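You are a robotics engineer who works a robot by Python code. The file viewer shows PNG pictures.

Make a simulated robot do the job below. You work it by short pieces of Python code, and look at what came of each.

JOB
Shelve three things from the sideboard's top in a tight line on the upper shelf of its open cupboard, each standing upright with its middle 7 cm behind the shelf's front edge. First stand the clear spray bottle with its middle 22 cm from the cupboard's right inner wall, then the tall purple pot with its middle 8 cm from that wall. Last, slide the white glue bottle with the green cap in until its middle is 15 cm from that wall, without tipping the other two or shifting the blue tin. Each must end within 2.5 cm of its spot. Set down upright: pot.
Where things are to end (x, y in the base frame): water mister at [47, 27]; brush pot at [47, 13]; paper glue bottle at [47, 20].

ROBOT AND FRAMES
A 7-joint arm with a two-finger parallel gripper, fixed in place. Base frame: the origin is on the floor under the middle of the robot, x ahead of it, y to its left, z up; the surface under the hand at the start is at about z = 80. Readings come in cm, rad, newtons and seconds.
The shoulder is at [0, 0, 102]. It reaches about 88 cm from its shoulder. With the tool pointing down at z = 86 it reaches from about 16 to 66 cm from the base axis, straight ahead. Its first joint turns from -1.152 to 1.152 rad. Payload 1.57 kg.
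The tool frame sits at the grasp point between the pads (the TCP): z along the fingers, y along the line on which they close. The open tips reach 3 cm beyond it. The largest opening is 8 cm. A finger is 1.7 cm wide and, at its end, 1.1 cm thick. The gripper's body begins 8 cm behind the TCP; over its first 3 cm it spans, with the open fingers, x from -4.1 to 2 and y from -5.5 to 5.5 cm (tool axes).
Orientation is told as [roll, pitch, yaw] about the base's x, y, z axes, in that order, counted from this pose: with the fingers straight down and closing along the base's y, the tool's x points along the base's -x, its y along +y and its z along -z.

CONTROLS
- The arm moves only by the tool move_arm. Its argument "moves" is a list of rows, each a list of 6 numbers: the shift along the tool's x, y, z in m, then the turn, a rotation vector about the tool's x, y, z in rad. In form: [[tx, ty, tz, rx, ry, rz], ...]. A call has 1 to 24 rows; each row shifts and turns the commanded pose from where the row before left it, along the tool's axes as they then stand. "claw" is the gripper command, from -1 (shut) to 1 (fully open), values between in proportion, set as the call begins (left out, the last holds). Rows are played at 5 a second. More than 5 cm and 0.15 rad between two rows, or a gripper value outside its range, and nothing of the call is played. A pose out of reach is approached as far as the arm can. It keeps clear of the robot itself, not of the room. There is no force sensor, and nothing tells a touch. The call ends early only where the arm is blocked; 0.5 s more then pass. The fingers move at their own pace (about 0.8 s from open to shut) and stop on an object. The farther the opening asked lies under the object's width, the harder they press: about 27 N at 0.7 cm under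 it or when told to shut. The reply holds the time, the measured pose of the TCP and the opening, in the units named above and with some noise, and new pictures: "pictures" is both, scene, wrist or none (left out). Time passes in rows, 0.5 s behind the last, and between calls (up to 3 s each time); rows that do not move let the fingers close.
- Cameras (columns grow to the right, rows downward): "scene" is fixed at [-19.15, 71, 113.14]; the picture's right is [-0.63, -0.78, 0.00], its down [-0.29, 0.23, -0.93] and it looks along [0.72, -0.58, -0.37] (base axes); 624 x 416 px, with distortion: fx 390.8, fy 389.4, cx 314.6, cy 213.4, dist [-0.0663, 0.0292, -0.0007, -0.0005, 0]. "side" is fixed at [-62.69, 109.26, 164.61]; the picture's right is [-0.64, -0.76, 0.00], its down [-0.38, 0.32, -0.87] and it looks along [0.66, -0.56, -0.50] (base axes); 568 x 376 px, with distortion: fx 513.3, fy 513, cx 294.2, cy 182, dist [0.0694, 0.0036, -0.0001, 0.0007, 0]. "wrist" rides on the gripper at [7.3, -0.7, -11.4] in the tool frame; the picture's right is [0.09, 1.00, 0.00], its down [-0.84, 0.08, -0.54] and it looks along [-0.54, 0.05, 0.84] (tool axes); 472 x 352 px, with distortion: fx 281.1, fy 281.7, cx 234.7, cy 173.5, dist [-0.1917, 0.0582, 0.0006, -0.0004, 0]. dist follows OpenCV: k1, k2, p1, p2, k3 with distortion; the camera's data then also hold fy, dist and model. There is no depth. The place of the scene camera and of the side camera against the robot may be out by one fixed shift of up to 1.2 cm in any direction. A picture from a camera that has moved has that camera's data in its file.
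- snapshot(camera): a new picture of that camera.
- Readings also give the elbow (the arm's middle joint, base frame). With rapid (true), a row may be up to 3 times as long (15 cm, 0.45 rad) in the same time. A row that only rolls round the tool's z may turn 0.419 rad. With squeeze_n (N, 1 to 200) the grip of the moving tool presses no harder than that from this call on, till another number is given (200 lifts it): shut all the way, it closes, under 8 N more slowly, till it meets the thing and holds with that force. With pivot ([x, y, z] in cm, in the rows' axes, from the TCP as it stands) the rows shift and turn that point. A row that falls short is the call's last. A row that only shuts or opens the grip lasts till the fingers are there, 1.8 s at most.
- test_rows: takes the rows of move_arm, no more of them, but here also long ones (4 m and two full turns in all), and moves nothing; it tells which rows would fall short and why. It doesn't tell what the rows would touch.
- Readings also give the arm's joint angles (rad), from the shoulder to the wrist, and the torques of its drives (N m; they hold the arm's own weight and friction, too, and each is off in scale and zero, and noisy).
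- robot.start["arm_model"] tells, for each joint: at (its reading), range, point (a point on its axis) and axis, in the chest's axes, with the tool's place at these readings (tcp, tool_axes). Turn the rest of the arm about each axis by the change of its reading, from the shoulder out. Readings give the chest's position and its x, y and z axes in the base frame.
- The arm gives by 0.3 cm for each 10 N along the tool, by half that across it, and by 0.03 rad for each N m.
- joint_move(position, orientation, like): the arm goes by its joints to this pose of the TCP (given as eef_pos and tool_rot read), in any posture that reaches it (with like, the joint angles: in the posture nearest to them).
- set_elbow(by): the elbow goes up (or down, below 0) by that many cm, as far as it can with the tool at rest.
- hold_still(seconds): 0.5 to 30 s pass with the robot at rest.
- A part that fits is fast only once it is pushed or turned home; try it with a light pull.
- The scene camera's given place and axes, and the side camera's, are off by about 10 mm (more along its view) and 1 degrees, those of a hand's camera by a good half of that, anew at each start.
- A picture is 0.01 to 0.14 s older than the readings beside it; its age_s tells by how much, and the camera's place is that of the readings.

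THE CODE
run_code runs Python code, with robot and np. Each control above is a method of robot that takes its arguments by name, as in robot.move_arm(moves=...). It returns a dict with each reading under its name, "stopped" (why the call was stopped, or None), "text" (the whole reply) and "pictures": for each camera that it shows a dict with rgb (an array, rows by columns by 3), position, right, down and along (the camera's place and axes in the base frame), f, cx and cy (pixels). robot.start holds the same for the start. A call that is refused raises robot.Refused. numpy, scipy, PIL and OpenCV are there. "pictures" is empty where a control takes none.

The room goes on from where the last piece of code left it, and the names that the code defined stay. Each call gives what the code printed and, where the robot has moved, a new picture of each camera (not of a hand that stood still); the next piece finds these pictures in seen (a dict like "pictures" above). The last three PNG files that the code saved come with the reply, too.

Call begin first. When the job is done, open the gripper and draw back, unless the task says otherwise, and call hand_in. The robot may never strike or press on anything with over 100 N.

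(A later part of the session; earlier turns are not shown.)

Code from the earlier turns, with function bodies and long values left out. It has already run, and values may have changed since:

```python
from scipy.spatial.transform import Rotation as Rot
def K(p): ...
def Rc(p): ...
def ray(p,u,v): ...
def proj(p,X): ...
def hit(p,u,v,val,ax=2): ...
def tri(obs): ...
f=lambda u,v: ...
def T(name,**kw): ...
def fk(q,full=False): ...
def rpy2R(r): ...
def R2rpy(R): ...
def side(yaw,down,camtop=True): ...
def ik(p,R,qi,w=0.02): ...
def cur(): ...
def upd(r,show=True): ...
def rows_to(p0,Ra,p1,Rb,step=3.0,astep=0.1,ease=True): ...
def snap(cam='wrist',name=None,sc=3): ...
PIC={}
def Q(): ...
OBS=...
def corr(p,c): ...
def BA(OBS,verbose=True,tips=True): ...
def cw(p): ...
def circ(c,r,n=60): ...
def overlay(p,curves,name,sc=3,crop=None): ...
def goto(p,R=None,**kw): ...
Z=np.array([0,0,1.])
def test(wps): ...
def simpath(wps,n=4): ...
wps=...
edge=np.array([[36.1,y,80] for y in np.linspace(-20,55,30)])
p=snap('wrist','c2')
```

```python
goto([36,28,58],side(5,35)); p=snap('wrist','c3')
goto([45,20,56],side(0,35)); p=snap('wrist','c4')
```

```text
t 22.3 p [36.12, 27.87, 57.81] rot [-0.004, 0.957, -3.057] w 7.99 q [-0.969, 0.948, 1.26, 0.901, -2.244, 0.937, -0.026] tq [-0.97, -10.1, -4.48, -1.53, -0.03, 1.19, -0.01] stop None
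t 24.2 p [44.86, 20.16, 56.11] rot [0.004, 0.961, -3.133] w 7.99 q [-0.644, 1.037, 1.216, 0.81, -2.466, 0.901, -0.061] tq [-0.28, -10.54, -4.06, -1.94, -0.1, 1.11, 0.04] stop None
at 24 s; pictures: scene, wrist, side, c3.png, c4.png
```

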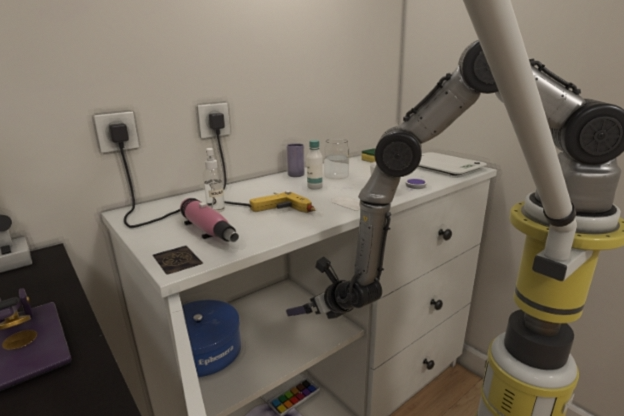

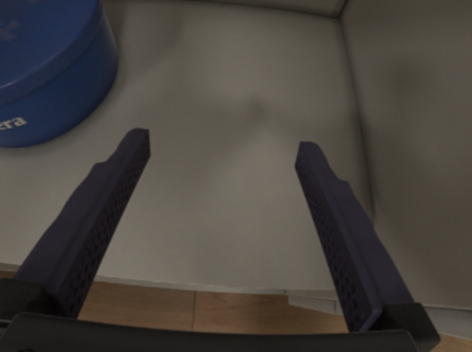

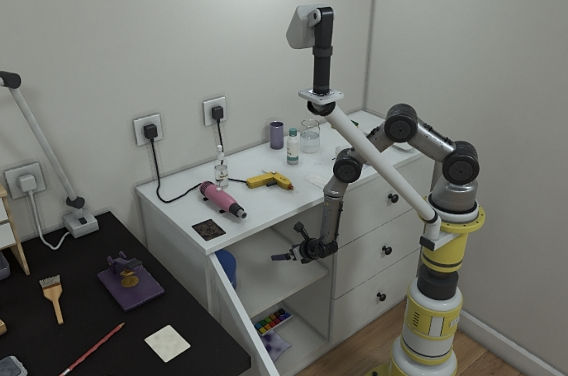

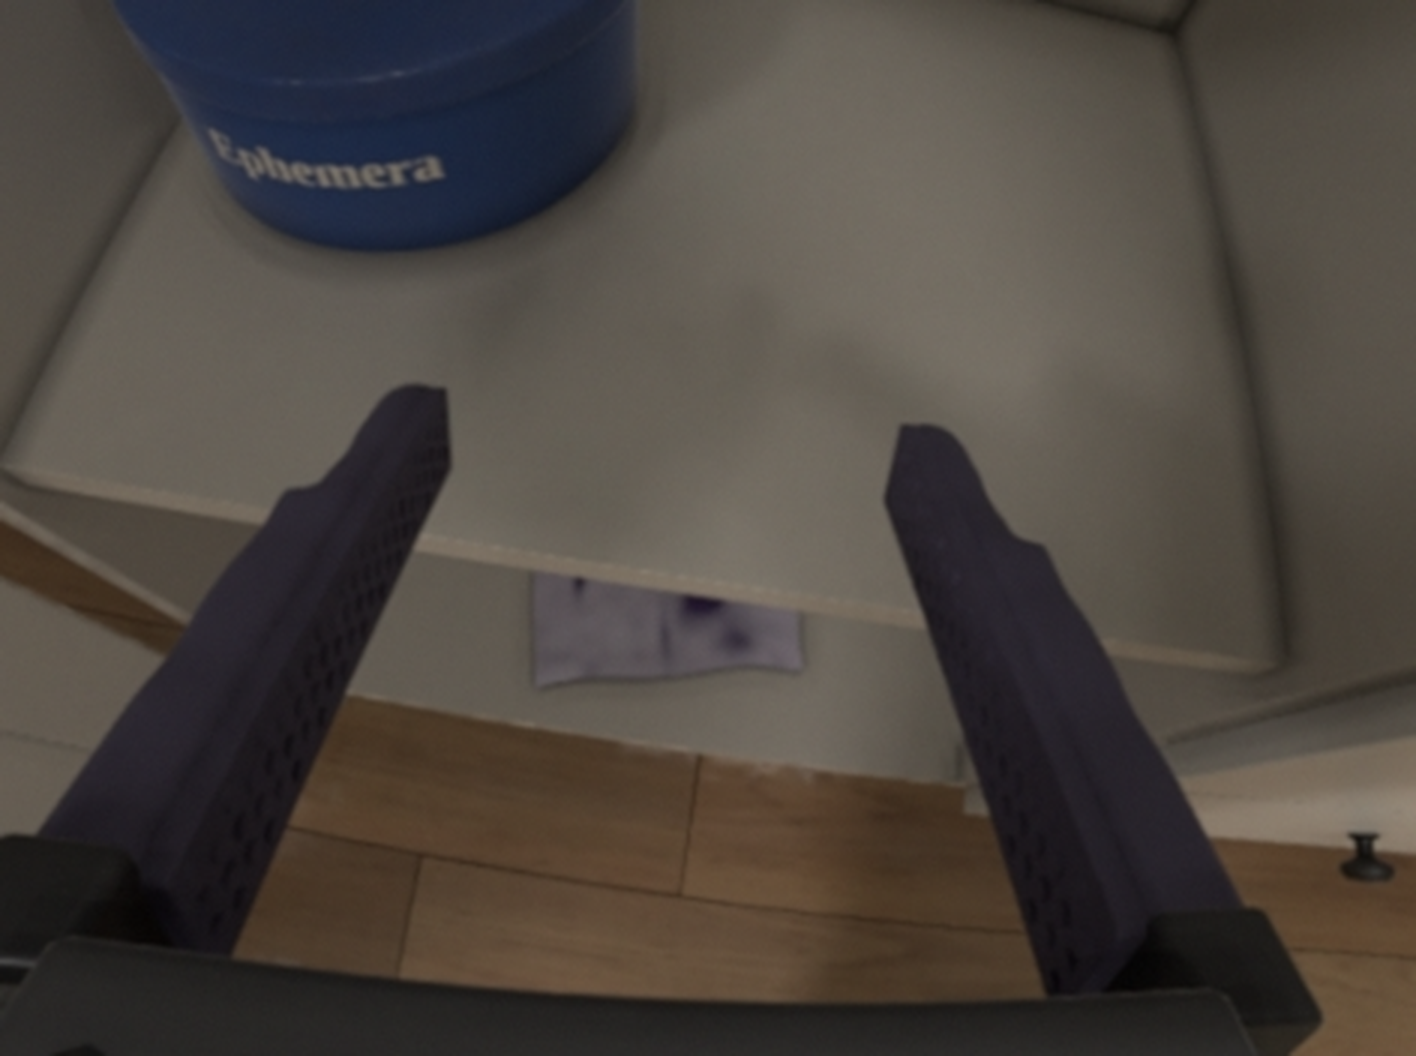

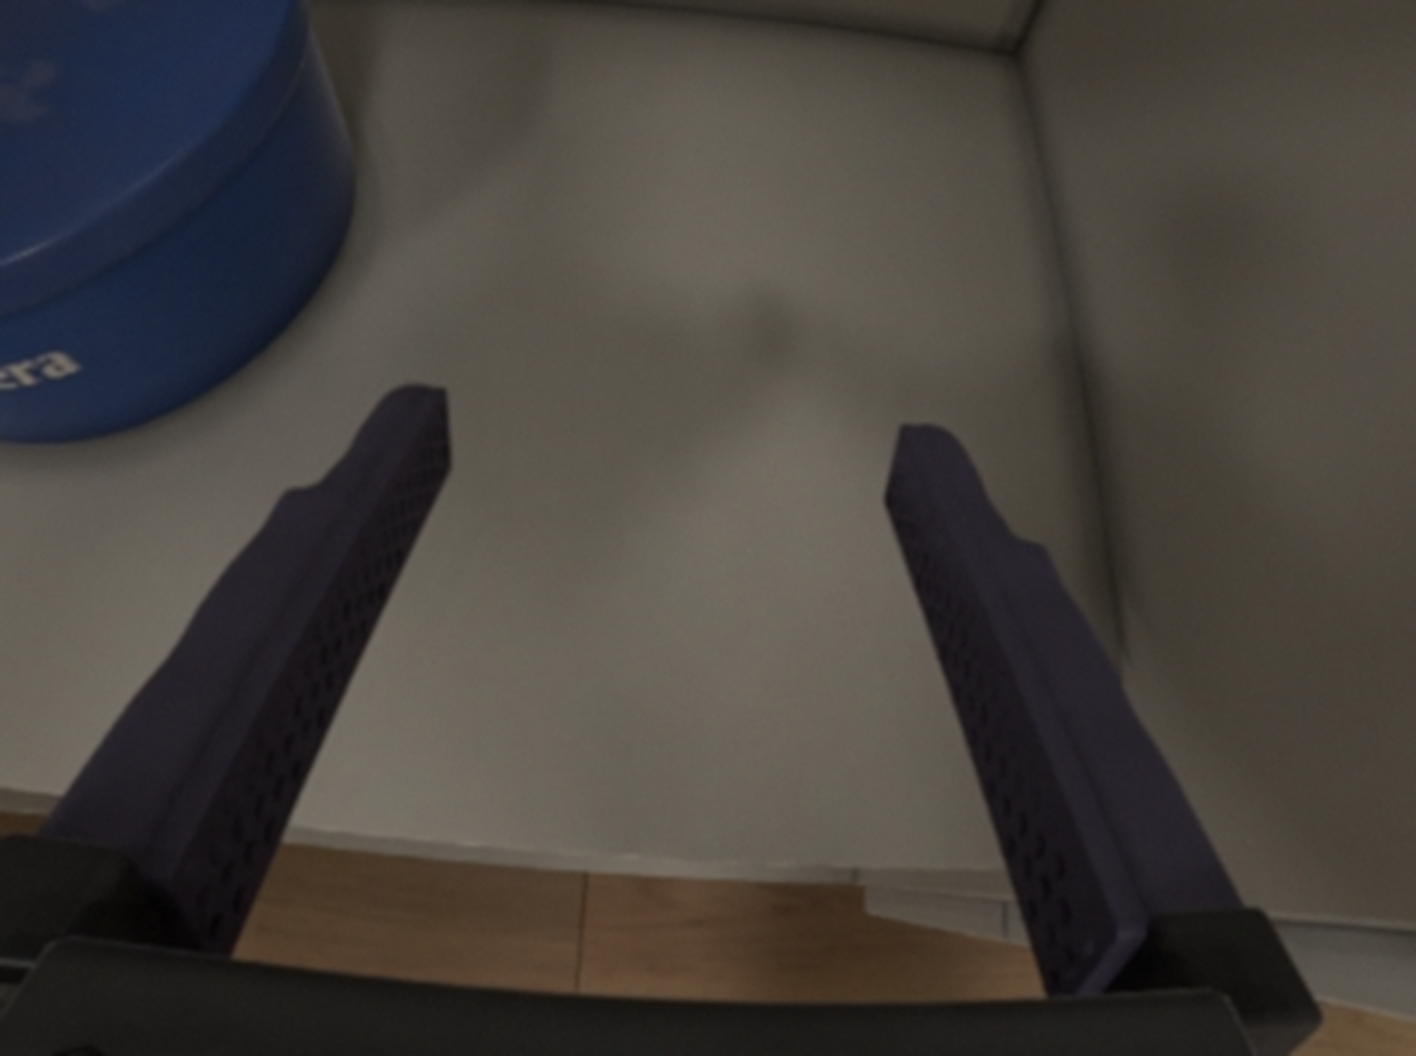

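```python
OBS['b2']=dict(mist=(675,244),s2=(825,660),s0=(1010,939),hsw=(386,624),c4=(83,693))
OBS['b3']=dict(hole=(1382,653),dot=(1230,463),sw=(1261,396),s1=(1201,366),s2=(1107,281),s0=(1201,499),hsw=(834,116),c1=(648,203),c2=(522,316),c3=(424,248),c4=(553,143),FL=(347,270),sFL=(538,533),fl1=(574,766),fl2=(708,858),fl3=(511,854))
OBS['c1']=dict(sFL=(480,355),sBR=(1374,383),fl1=(541,734),fl2=(719,853),fl3=(458,846),rag1=(692,648),rag2=(892,730))
OBS['c2']=dict(sFL=(443,212),sFR=(1400,842),fl1=(531,714),fl2=(735,859),fl3=(431,849),rag1=(703,615),rag2=(937,714))
OBS['c3']=dict(sBR=(1174,33),sFR=(1283,660),fl2=(681,894),fl1=(420,855),rag1=(536,688),rag2=(803,670))
OBS['c4']=dict(sBR=(1015,53))
CW,XP=BA(OBS)
# shelf front edge (top) as a line along y
E={'c1':[(600,432),(800,567)],'c2':[(600,306),(800,433),(1200,703)],'c3':[(100,483),(500,546),(800,596),(1200,650)],'c4':[(20,790),(400,838),(700,861)],'b3':[(700,650),(850,755)]}
A=[];bb=[]
for k,l in E.items():
    for uv in l:
        o,d=ray(cw(PIC[k]),*f(*uv)); n=np.array([d[2],-d[0]]);n/=np.linalg.norm(n);A.append(n);bb.append(n@o[[0,2]])
A=np.array(A);bb=np.array(bb);x=np.linalg.lstsq(A,bb,rcond=None)[0];print(x,A@x-bb)
```

```text
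c [ 0.49 -0.2   0.85] [0.13 0.49 0.23] g [ 0.01  0.03 -0.2 ] sd [0.04 0.08 0.26] [0.12 0.09 0.16] rms 0.6754795174121628
FL [35.86 55.65 80.1 ] [0.19 0.36 0.49]
br [51.8  -5.76 80.01] [0.15 0.12 0.33]
c1 [47.12 47.19 80.1 ] [0.17 0.14 0.31]
c2 [38.53 47.57 80.25] [0.17 0.19 0.37]
c3 [38.86 53.74 80.04] [0.19 0.26 0.39]
c4 [47.46 53.21 80.18] [0.18 0.15 0.3 ]
dot [49.85 19.   82.33] [0.14 0.05 0.28]
fl1 [28.49 44.23  0.7 ] [0.21 0.43 1.88]
fl2 [28.87 23.7   0.65] [0.19 0.22 2.08]
fl3 [15.2  43.83  1.59] [0.4  0.59 3.31]
glue [59.12  6.35 92.39] [0.15 0.07 0.28]
hole [47.86  8.22 80.15] [0.13 0.07 0.29]
hsw [51.99 40.96 85.5 ] [0.16 0.09 0.28]
mist [60.63 34.49 94.34] [0.19 0.08 0.27]
pot [72.29  2.85 88.96] [0.24 0.11 0.32]
rag1 [41.57 36.49  9.99] [0.47 0.27 1.91]
rag2 [46.16 17.31  8.5 ] [0.67 0.44 2.24]
s0 [47.23 19.63 82.4 ] [0.13 0.05 0.28]
s1 [53.72 21.8  82.37] [0.15 0.05 0.29]
s2 [55.01 27.31 82.4 ] [0.15 0.05 0.28]
sBR [77.03  4.51 42.9 ] [1.13 0.53 0.8 ]
sFL [40.25 53.01 43.35] [0.23 0.24 0.42]
sFR [40.52  5.43 43.05] [0.33 0.58 0.79]
sw [53.58 19.   82.97] [0.14 0.05 0.28]
[40.14 43.7 ] [ 0.03 -0.02  0.03  0.03 -0.03  0.01  0.13  0.02  0.16  0.05  0.05  0.06
 -0.16 -0.35]
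at 24 s; pictures: none, as the robot has not moved
```

```python
def claw(w): return float(np.clip(w/4-1,-1,1))
goto([36,28,58],side(8,35)); goto([28,33,62],side(32,35)); goto([28,33,98],side(32,35))
M=np.array([60.65,34.5,80])
Rm_=side(12,35); gM=M+6.3*Z
goto(gM-10*Rm_[:,2]+2*Z,Rm_,claw=claw(6.0))
p=snap('wrist','m1')
print('heat rear',tri([(cw(PIC['a2']),*f(968,385)),(cw(PIC['b2']),*f(490,412)),(cw(PIC['a1']),*f(1335,478))]))
overlay(cw(p),[circ(M,2.05),circ(M+8*Z,2.05),circ(M+14.3*Z,0.7)],'m1o')
```

```text
t 26.0 p [36.11, 28.15, 57.89] rot [0.004, 0.965, -3.01] w 7.99 q [-0.962, 0.946, 1.265, 0.909, -2.293, 0.951, -0.023] tq [-0.61, -9.93, -4.27, -1.38, -0.12, 0.86, -0.07] stop None
t 28.0 p [27.9, 32.92, 62.2] rot [-0.005, 0.956, -2.583] w 7.99 q [-1.072, 0.689, 1.436, 1.098, -2.662, 1.028, 0.051] tq [-0.56, -9.67, -4.24, -0.89, 0.02, 1.17, -0.03] stop None
t 31.4 p [28.31, 33.01, 97.99] rot [-0.005, 0.955, -2.582] w 7.99 q [-1.061, -0.23, 0.833, 1.97, -2.218, 0.51, -0.552] tq [-0.91, -5.69, -6.18, -3.6, -0.16, 0.93, -0.01] stop None
t 34.2 p [52.48, 32.64, 94.13] rot [0.003, 0.962, -2.936] w 5.99 q [-0.693, 0.391, 0.6, 1.438, -1.993, 0.438, -0.817] tq [-0.78, -11.76, -7.32, -4.2, -0.22, 0.67, 0.02] stop None
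heat rear (array([61.16, 41.14, 82.43]), [0.03, 0.06, 0.09])
at 34 s; pictures: scene, wrist, side, m1.png, m1o.png
```

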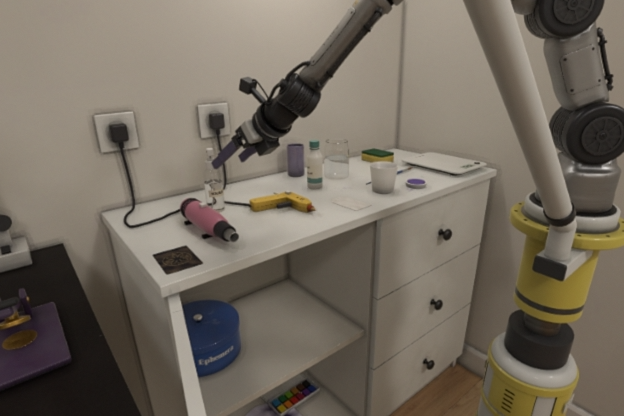

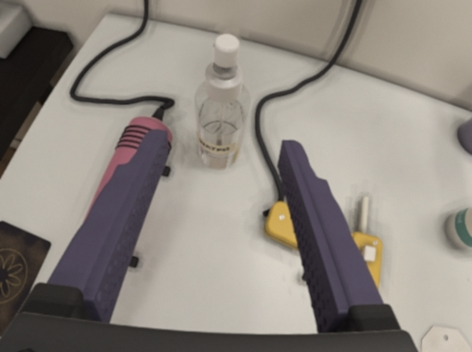

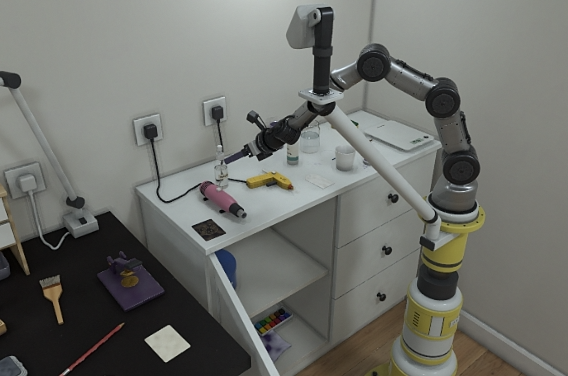

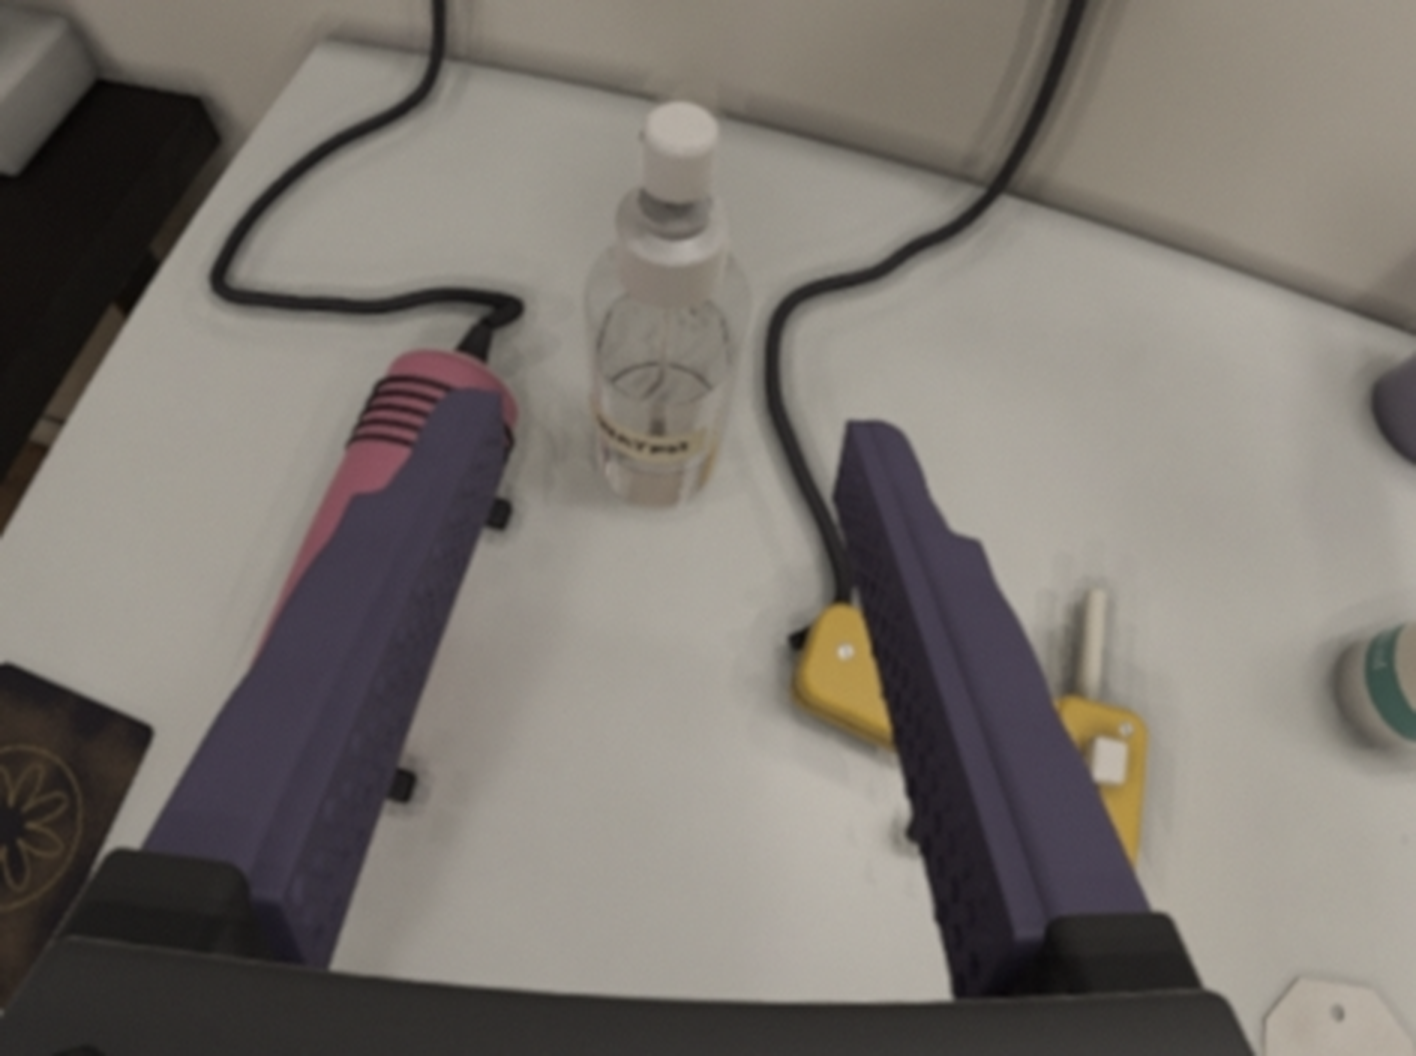

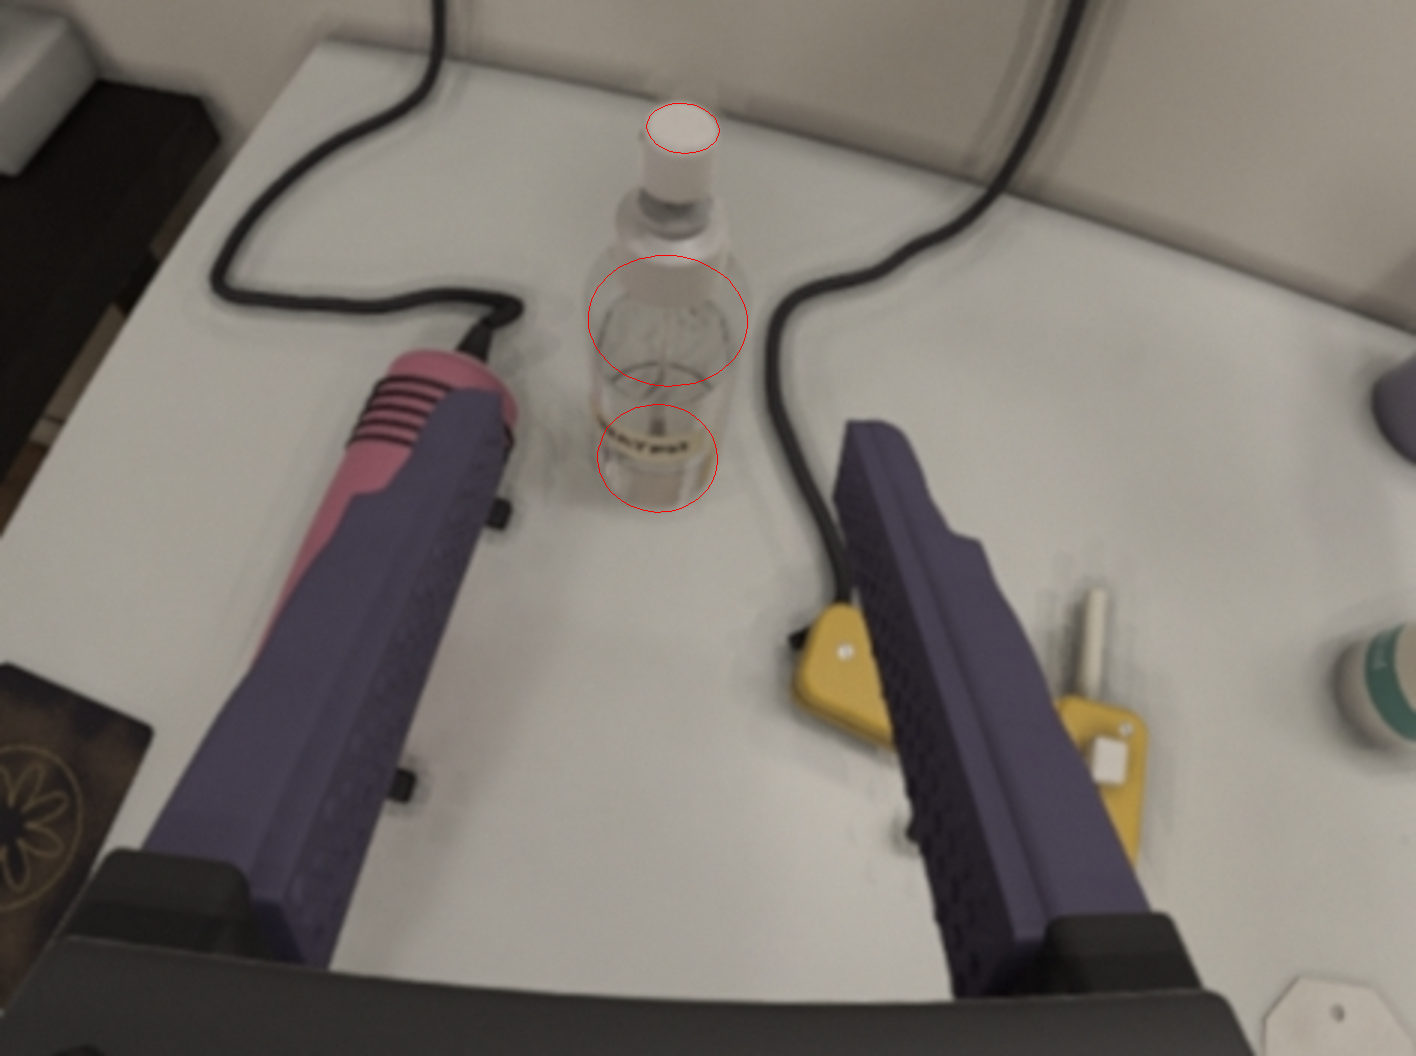

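```python
M=np.array([60.7,34.52,80]); gM=M+6.5*Z
goto(gM-5*Rm_[:,2],Rm_,step=2); goto(gM,Rm_,step=1.2)
p=snap('wrist','m2')
overlay(cw(p),[circ(M,2.05),circ(M+8.5*Z,2.05),circ(M+14.3*Z,0.7)],'m2')
```

```text
t 36.1 p [56.75, 33.68, 89.13] rot [0.006, 0.962, -2.924] w 5.99 q [-0.654, 0.565, 0.611, 1.258, -2.066, 0.414, -0.775] tq [-0.84, -12.62, -7.89, -4.33, -0.12, 0.74, -0.09] stop None
t 38.1 p [60.67, 34.6, 86.74] rot [0.006, 0.962, -2.924] w 5.99 q [-0.623, 0.737, 0.522, 1.129, -2.019, 0.374, -0.852] tq [-0.96, -14.07, -7.86, -4.39, -0.22, 0.72, 0.04] stop None
at 38 s; pictures: scene, wrist, side, m2.png
```

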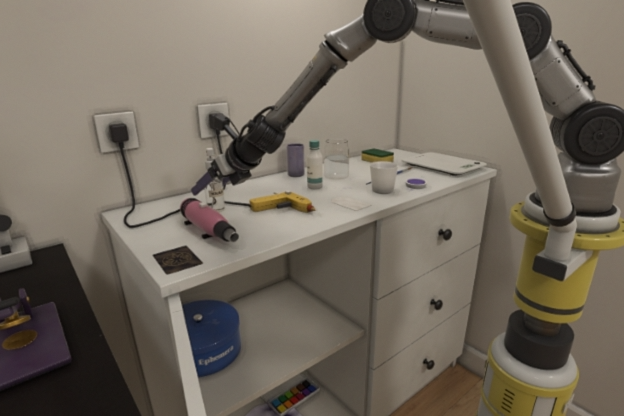

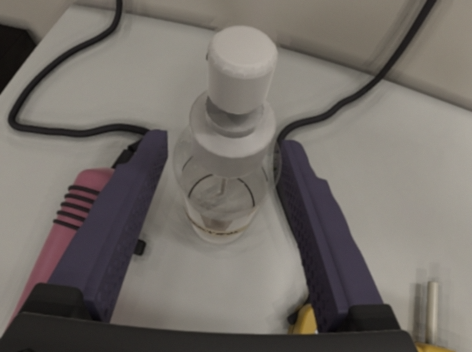

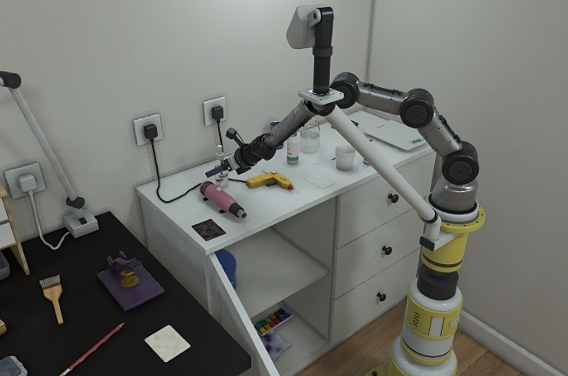

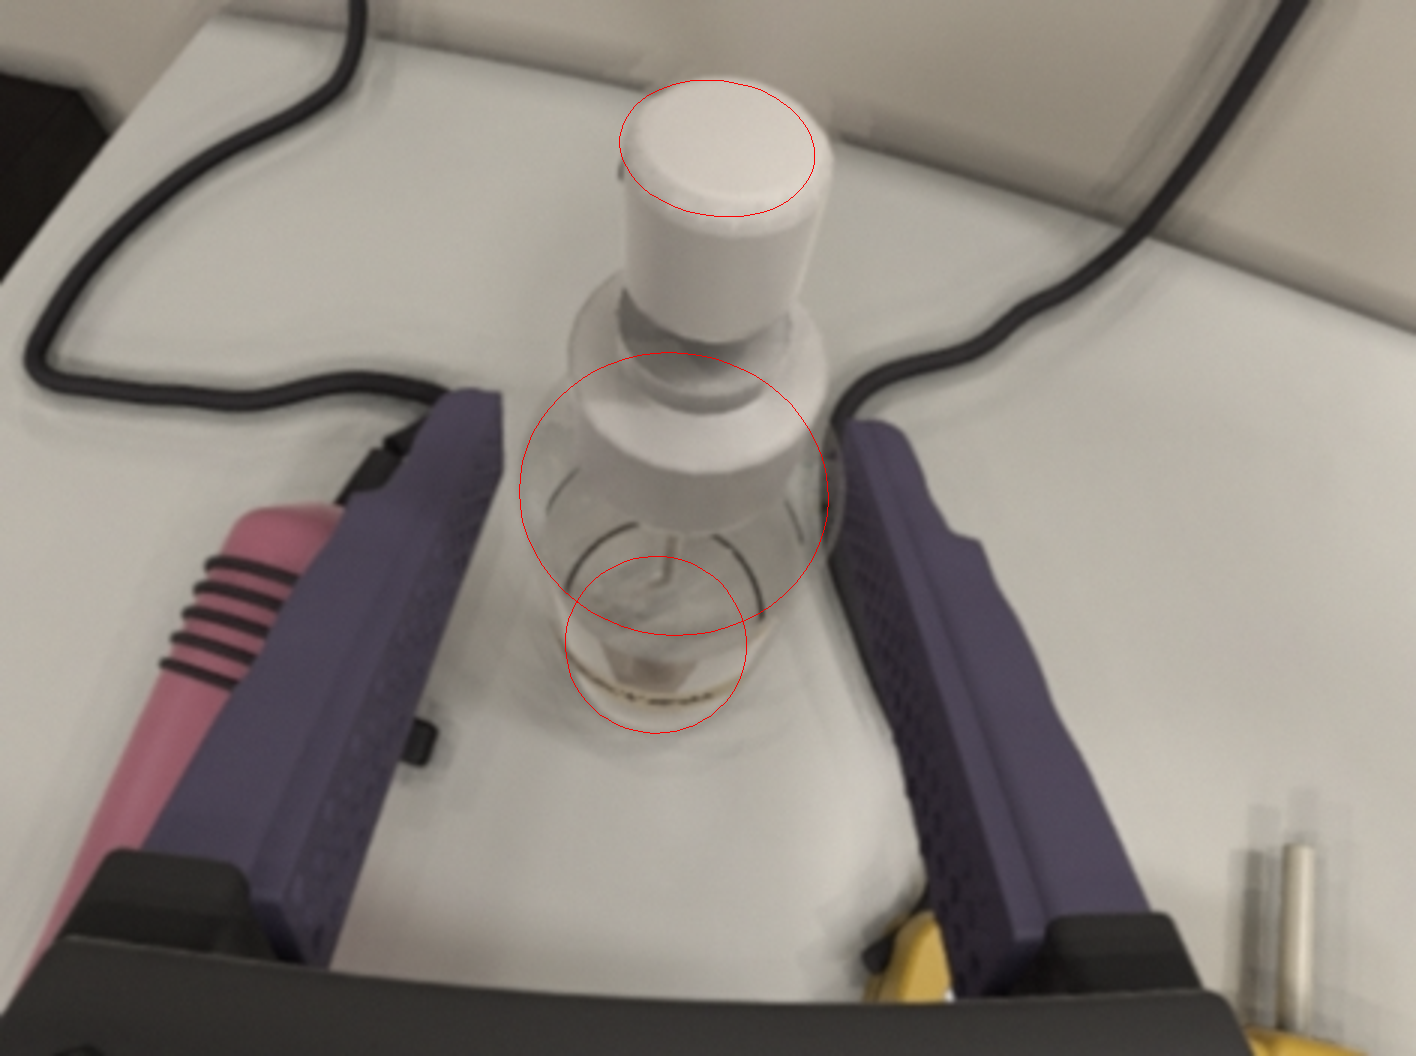

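```python
def rel(d,n=1,show=True,**kw):
    p0,Ra=cur(); row=[float(a) for a in Ra.T@np.array(d,float)/100/n]+[0.,0.,0.]
    return upd(robot.move_arm(moves=[row]*n,**kw),show)
def grip(c,n=1,**kw): return upd(robot.move_arm(moves=[[0.]*6]*n,claw=c,**kw))
rel([0,-0.12,-0.2])
grip(-1,6,squeeze_n=20)
gp,gR=cur(); p=snap('wrist','m3'); hM=gp[2]-80; print('grasp height',hM)
goto(gp+3*Z,gR,step=1.0); p=snap('wrist','m4')
```

```text
t 38.6 p [60.73, 34.4, 86.58] rot [0.006, 0.962, -2.924] w 5.99 q [-0.618, 0.737, 0.532, 1.124, -2.033, 0.374, -0.84] tq [-0.34, -13.76, -7.67, -4.09, -0.23, 0.58, 0.02] stop None
t 40.8 p [60.71, 34.35, 86.6] rot [-0.011, 0.964, -2.941] w 4.16 q [-0.618, 0.73, 0.543, 1.121, -2.044, 0.372, -0.822] tq [-0.8, -13.94, -7.95, -4.13, -0.14, 0.66, -0.02] stop None
grasp height 6.599999999999994
t 42.3 p [60.65, 34.5, 89.54] rot [-0.011, 0.964, -2.941] w 4.16 q [-0.62, 0.702, 0.471, 1.182, -1.946, 0.356, -0.927] tq [-0.41, -14.51, -8.82, -4.24, -0.16, 0.66, -0.03] stop None
at 42 s; pictures: scene, wrist, side, m3.png, m4.png
```

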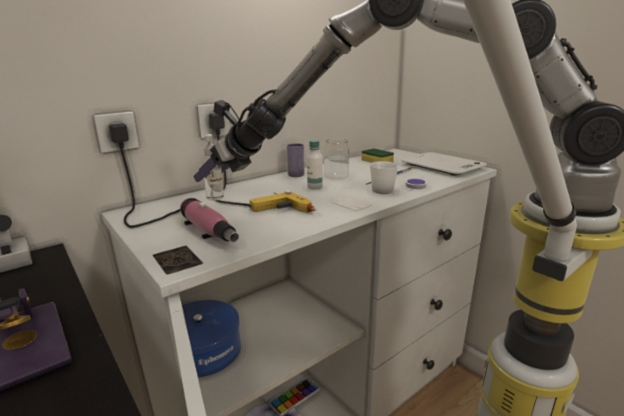

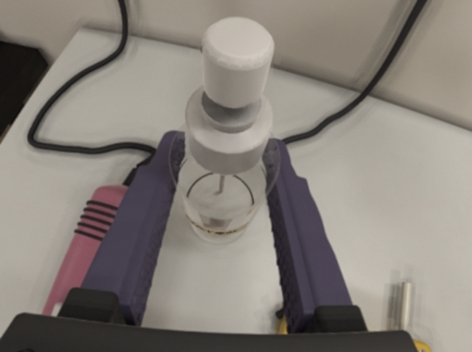

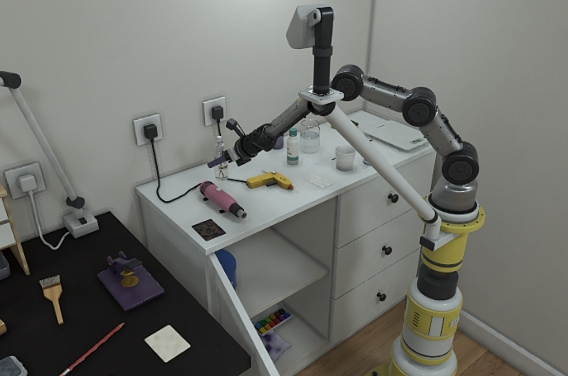

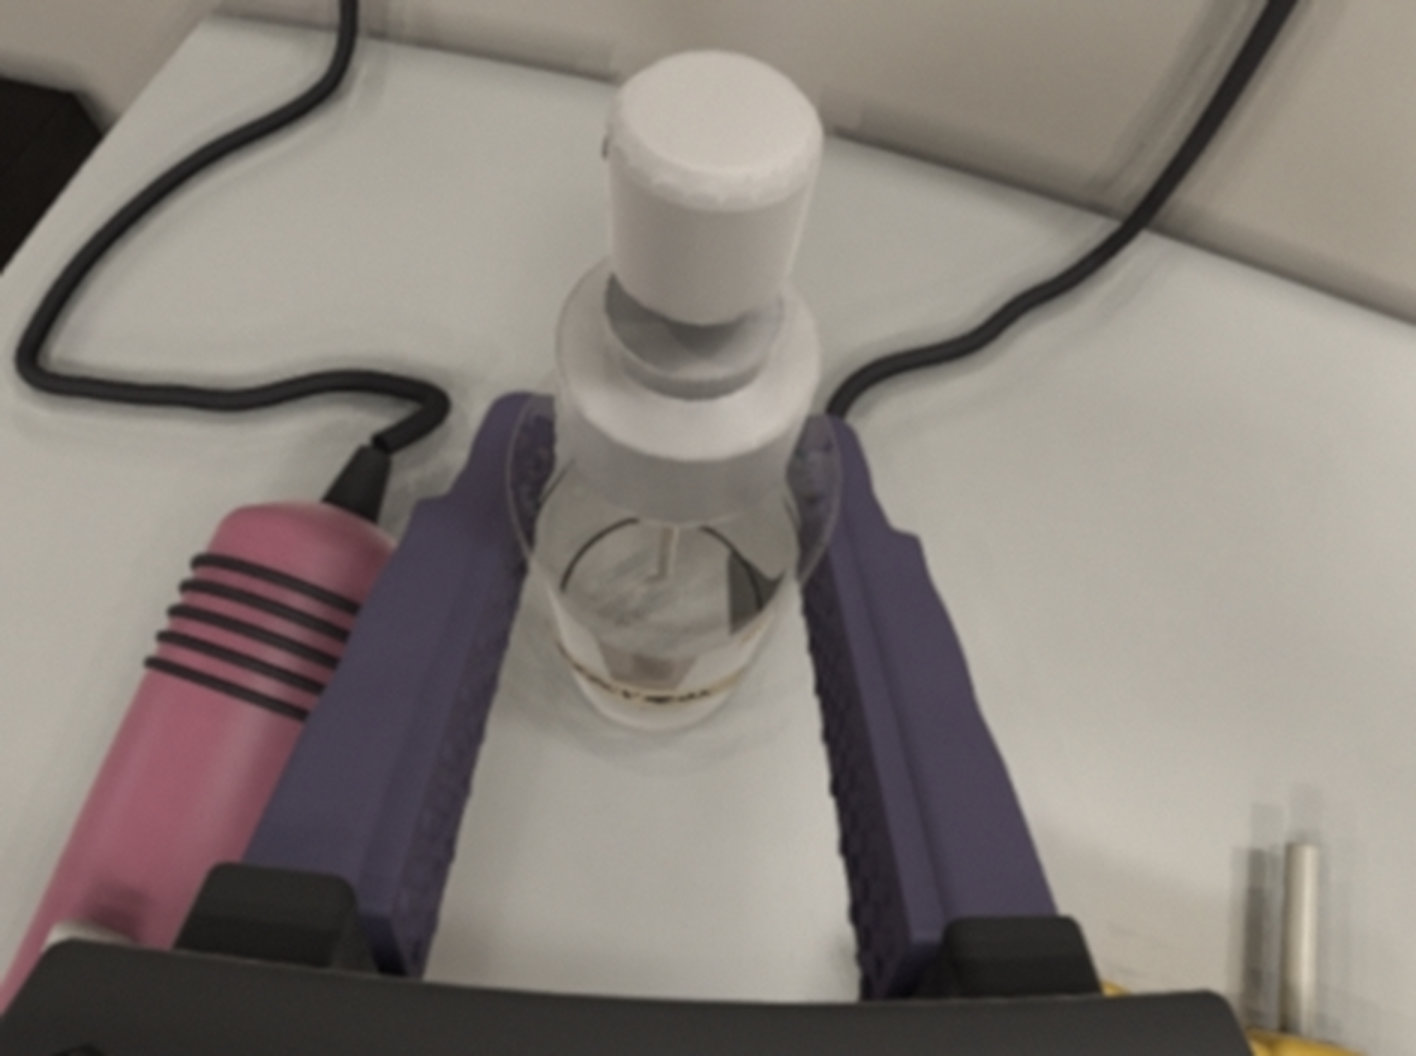

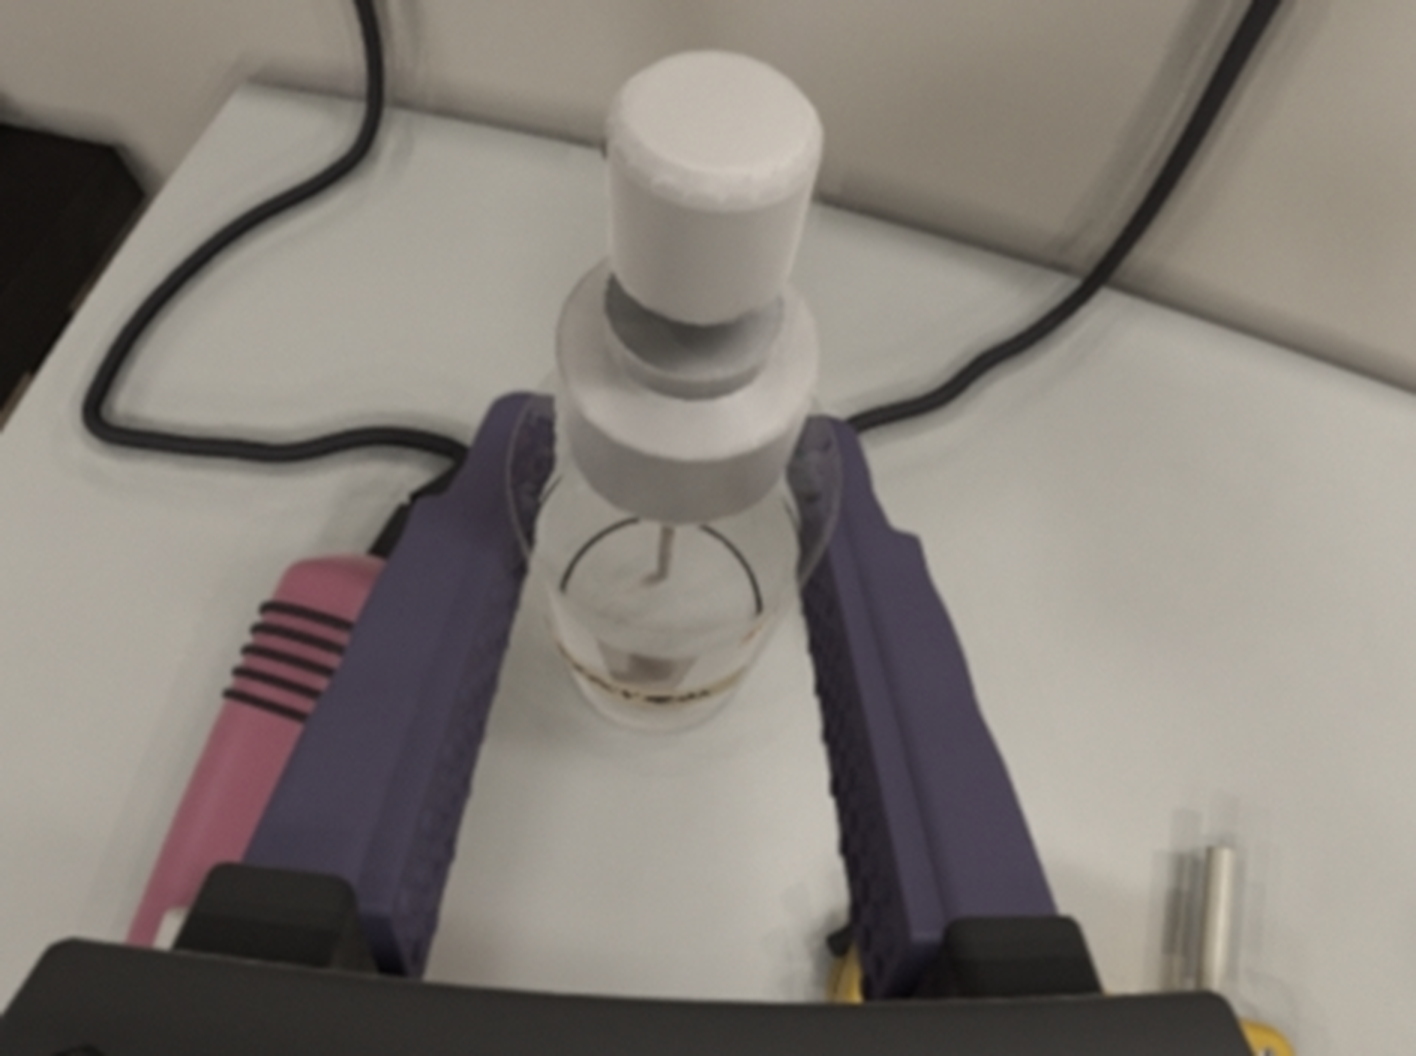

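```python
goto([59,34.3,99],side(12,35),step=2.5); goto([28,33,99],side(32,35),step=2.5); goto([28,33,59],side(32,35),step=2.5)
goto([36,28,56],side(8,35),step=2); goto([47,27,52.5],side(0,35),step=2)
p=snap('wrist','m5'); snap('scene','m5s')
```

```text
t 44.2 p [58.99, 34.13, 99.03] rot [-0.001, 0.959, -2.934] w 4.16 q [-0.634, 0.623, 0.227, 1.377, -1.566, 0.344, -1.321] tq [-0.92, -14.67, -8.22, -4.74, -0.31, 0.32, 0.03] stop None
t 47.9 p [27.95, 32.94, 98.85] rot [0.005, 0.961, -2.584] w 4.12 q [-1.08, -0.269, 0.85, 1.955, -2.126, 0.508, -0.634] tq [-0.13, -5.33, -7.11, -4.22, -0.22, 0.92, -0.08] stop None
t 52.2 p [27.78, 33.05, 59.23] rot [0.004, 0.961, -2.575] w 4.12 q [-1.082, 0.796, 1.452, 0.969, -2.644, 1.026, 0.042] tq [-0.19, -9.19, -4.19, -1.55, -0.02, 1.18, -0.01] stop None
t 54.4 p [36.07, 28.02, 55.91] rot [-0.011, 0.954, -3.007] w 4.15 q [-0.948, 1.002, 1.281, 0.833, -2.328, 0.937, -0.016] tq [-0.85, -11.21, -4.15, -1.13, -0.01, 1.43, -0.01] stop None
t 56.7 p [47.22, 26.95, 52.51] rot [0.006, 0.957, -3.142] w 4.15 q [-0.75, 1.3, 0.977, 0.625, -2.239, 0.796, -0.232] tq [-0.88, -12.42, -5.47, -2.64, -0.06, 1.14, -0.09] stop None
at 57 s; pictures: scene, wrist, side, m5.png, m5s.png
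```

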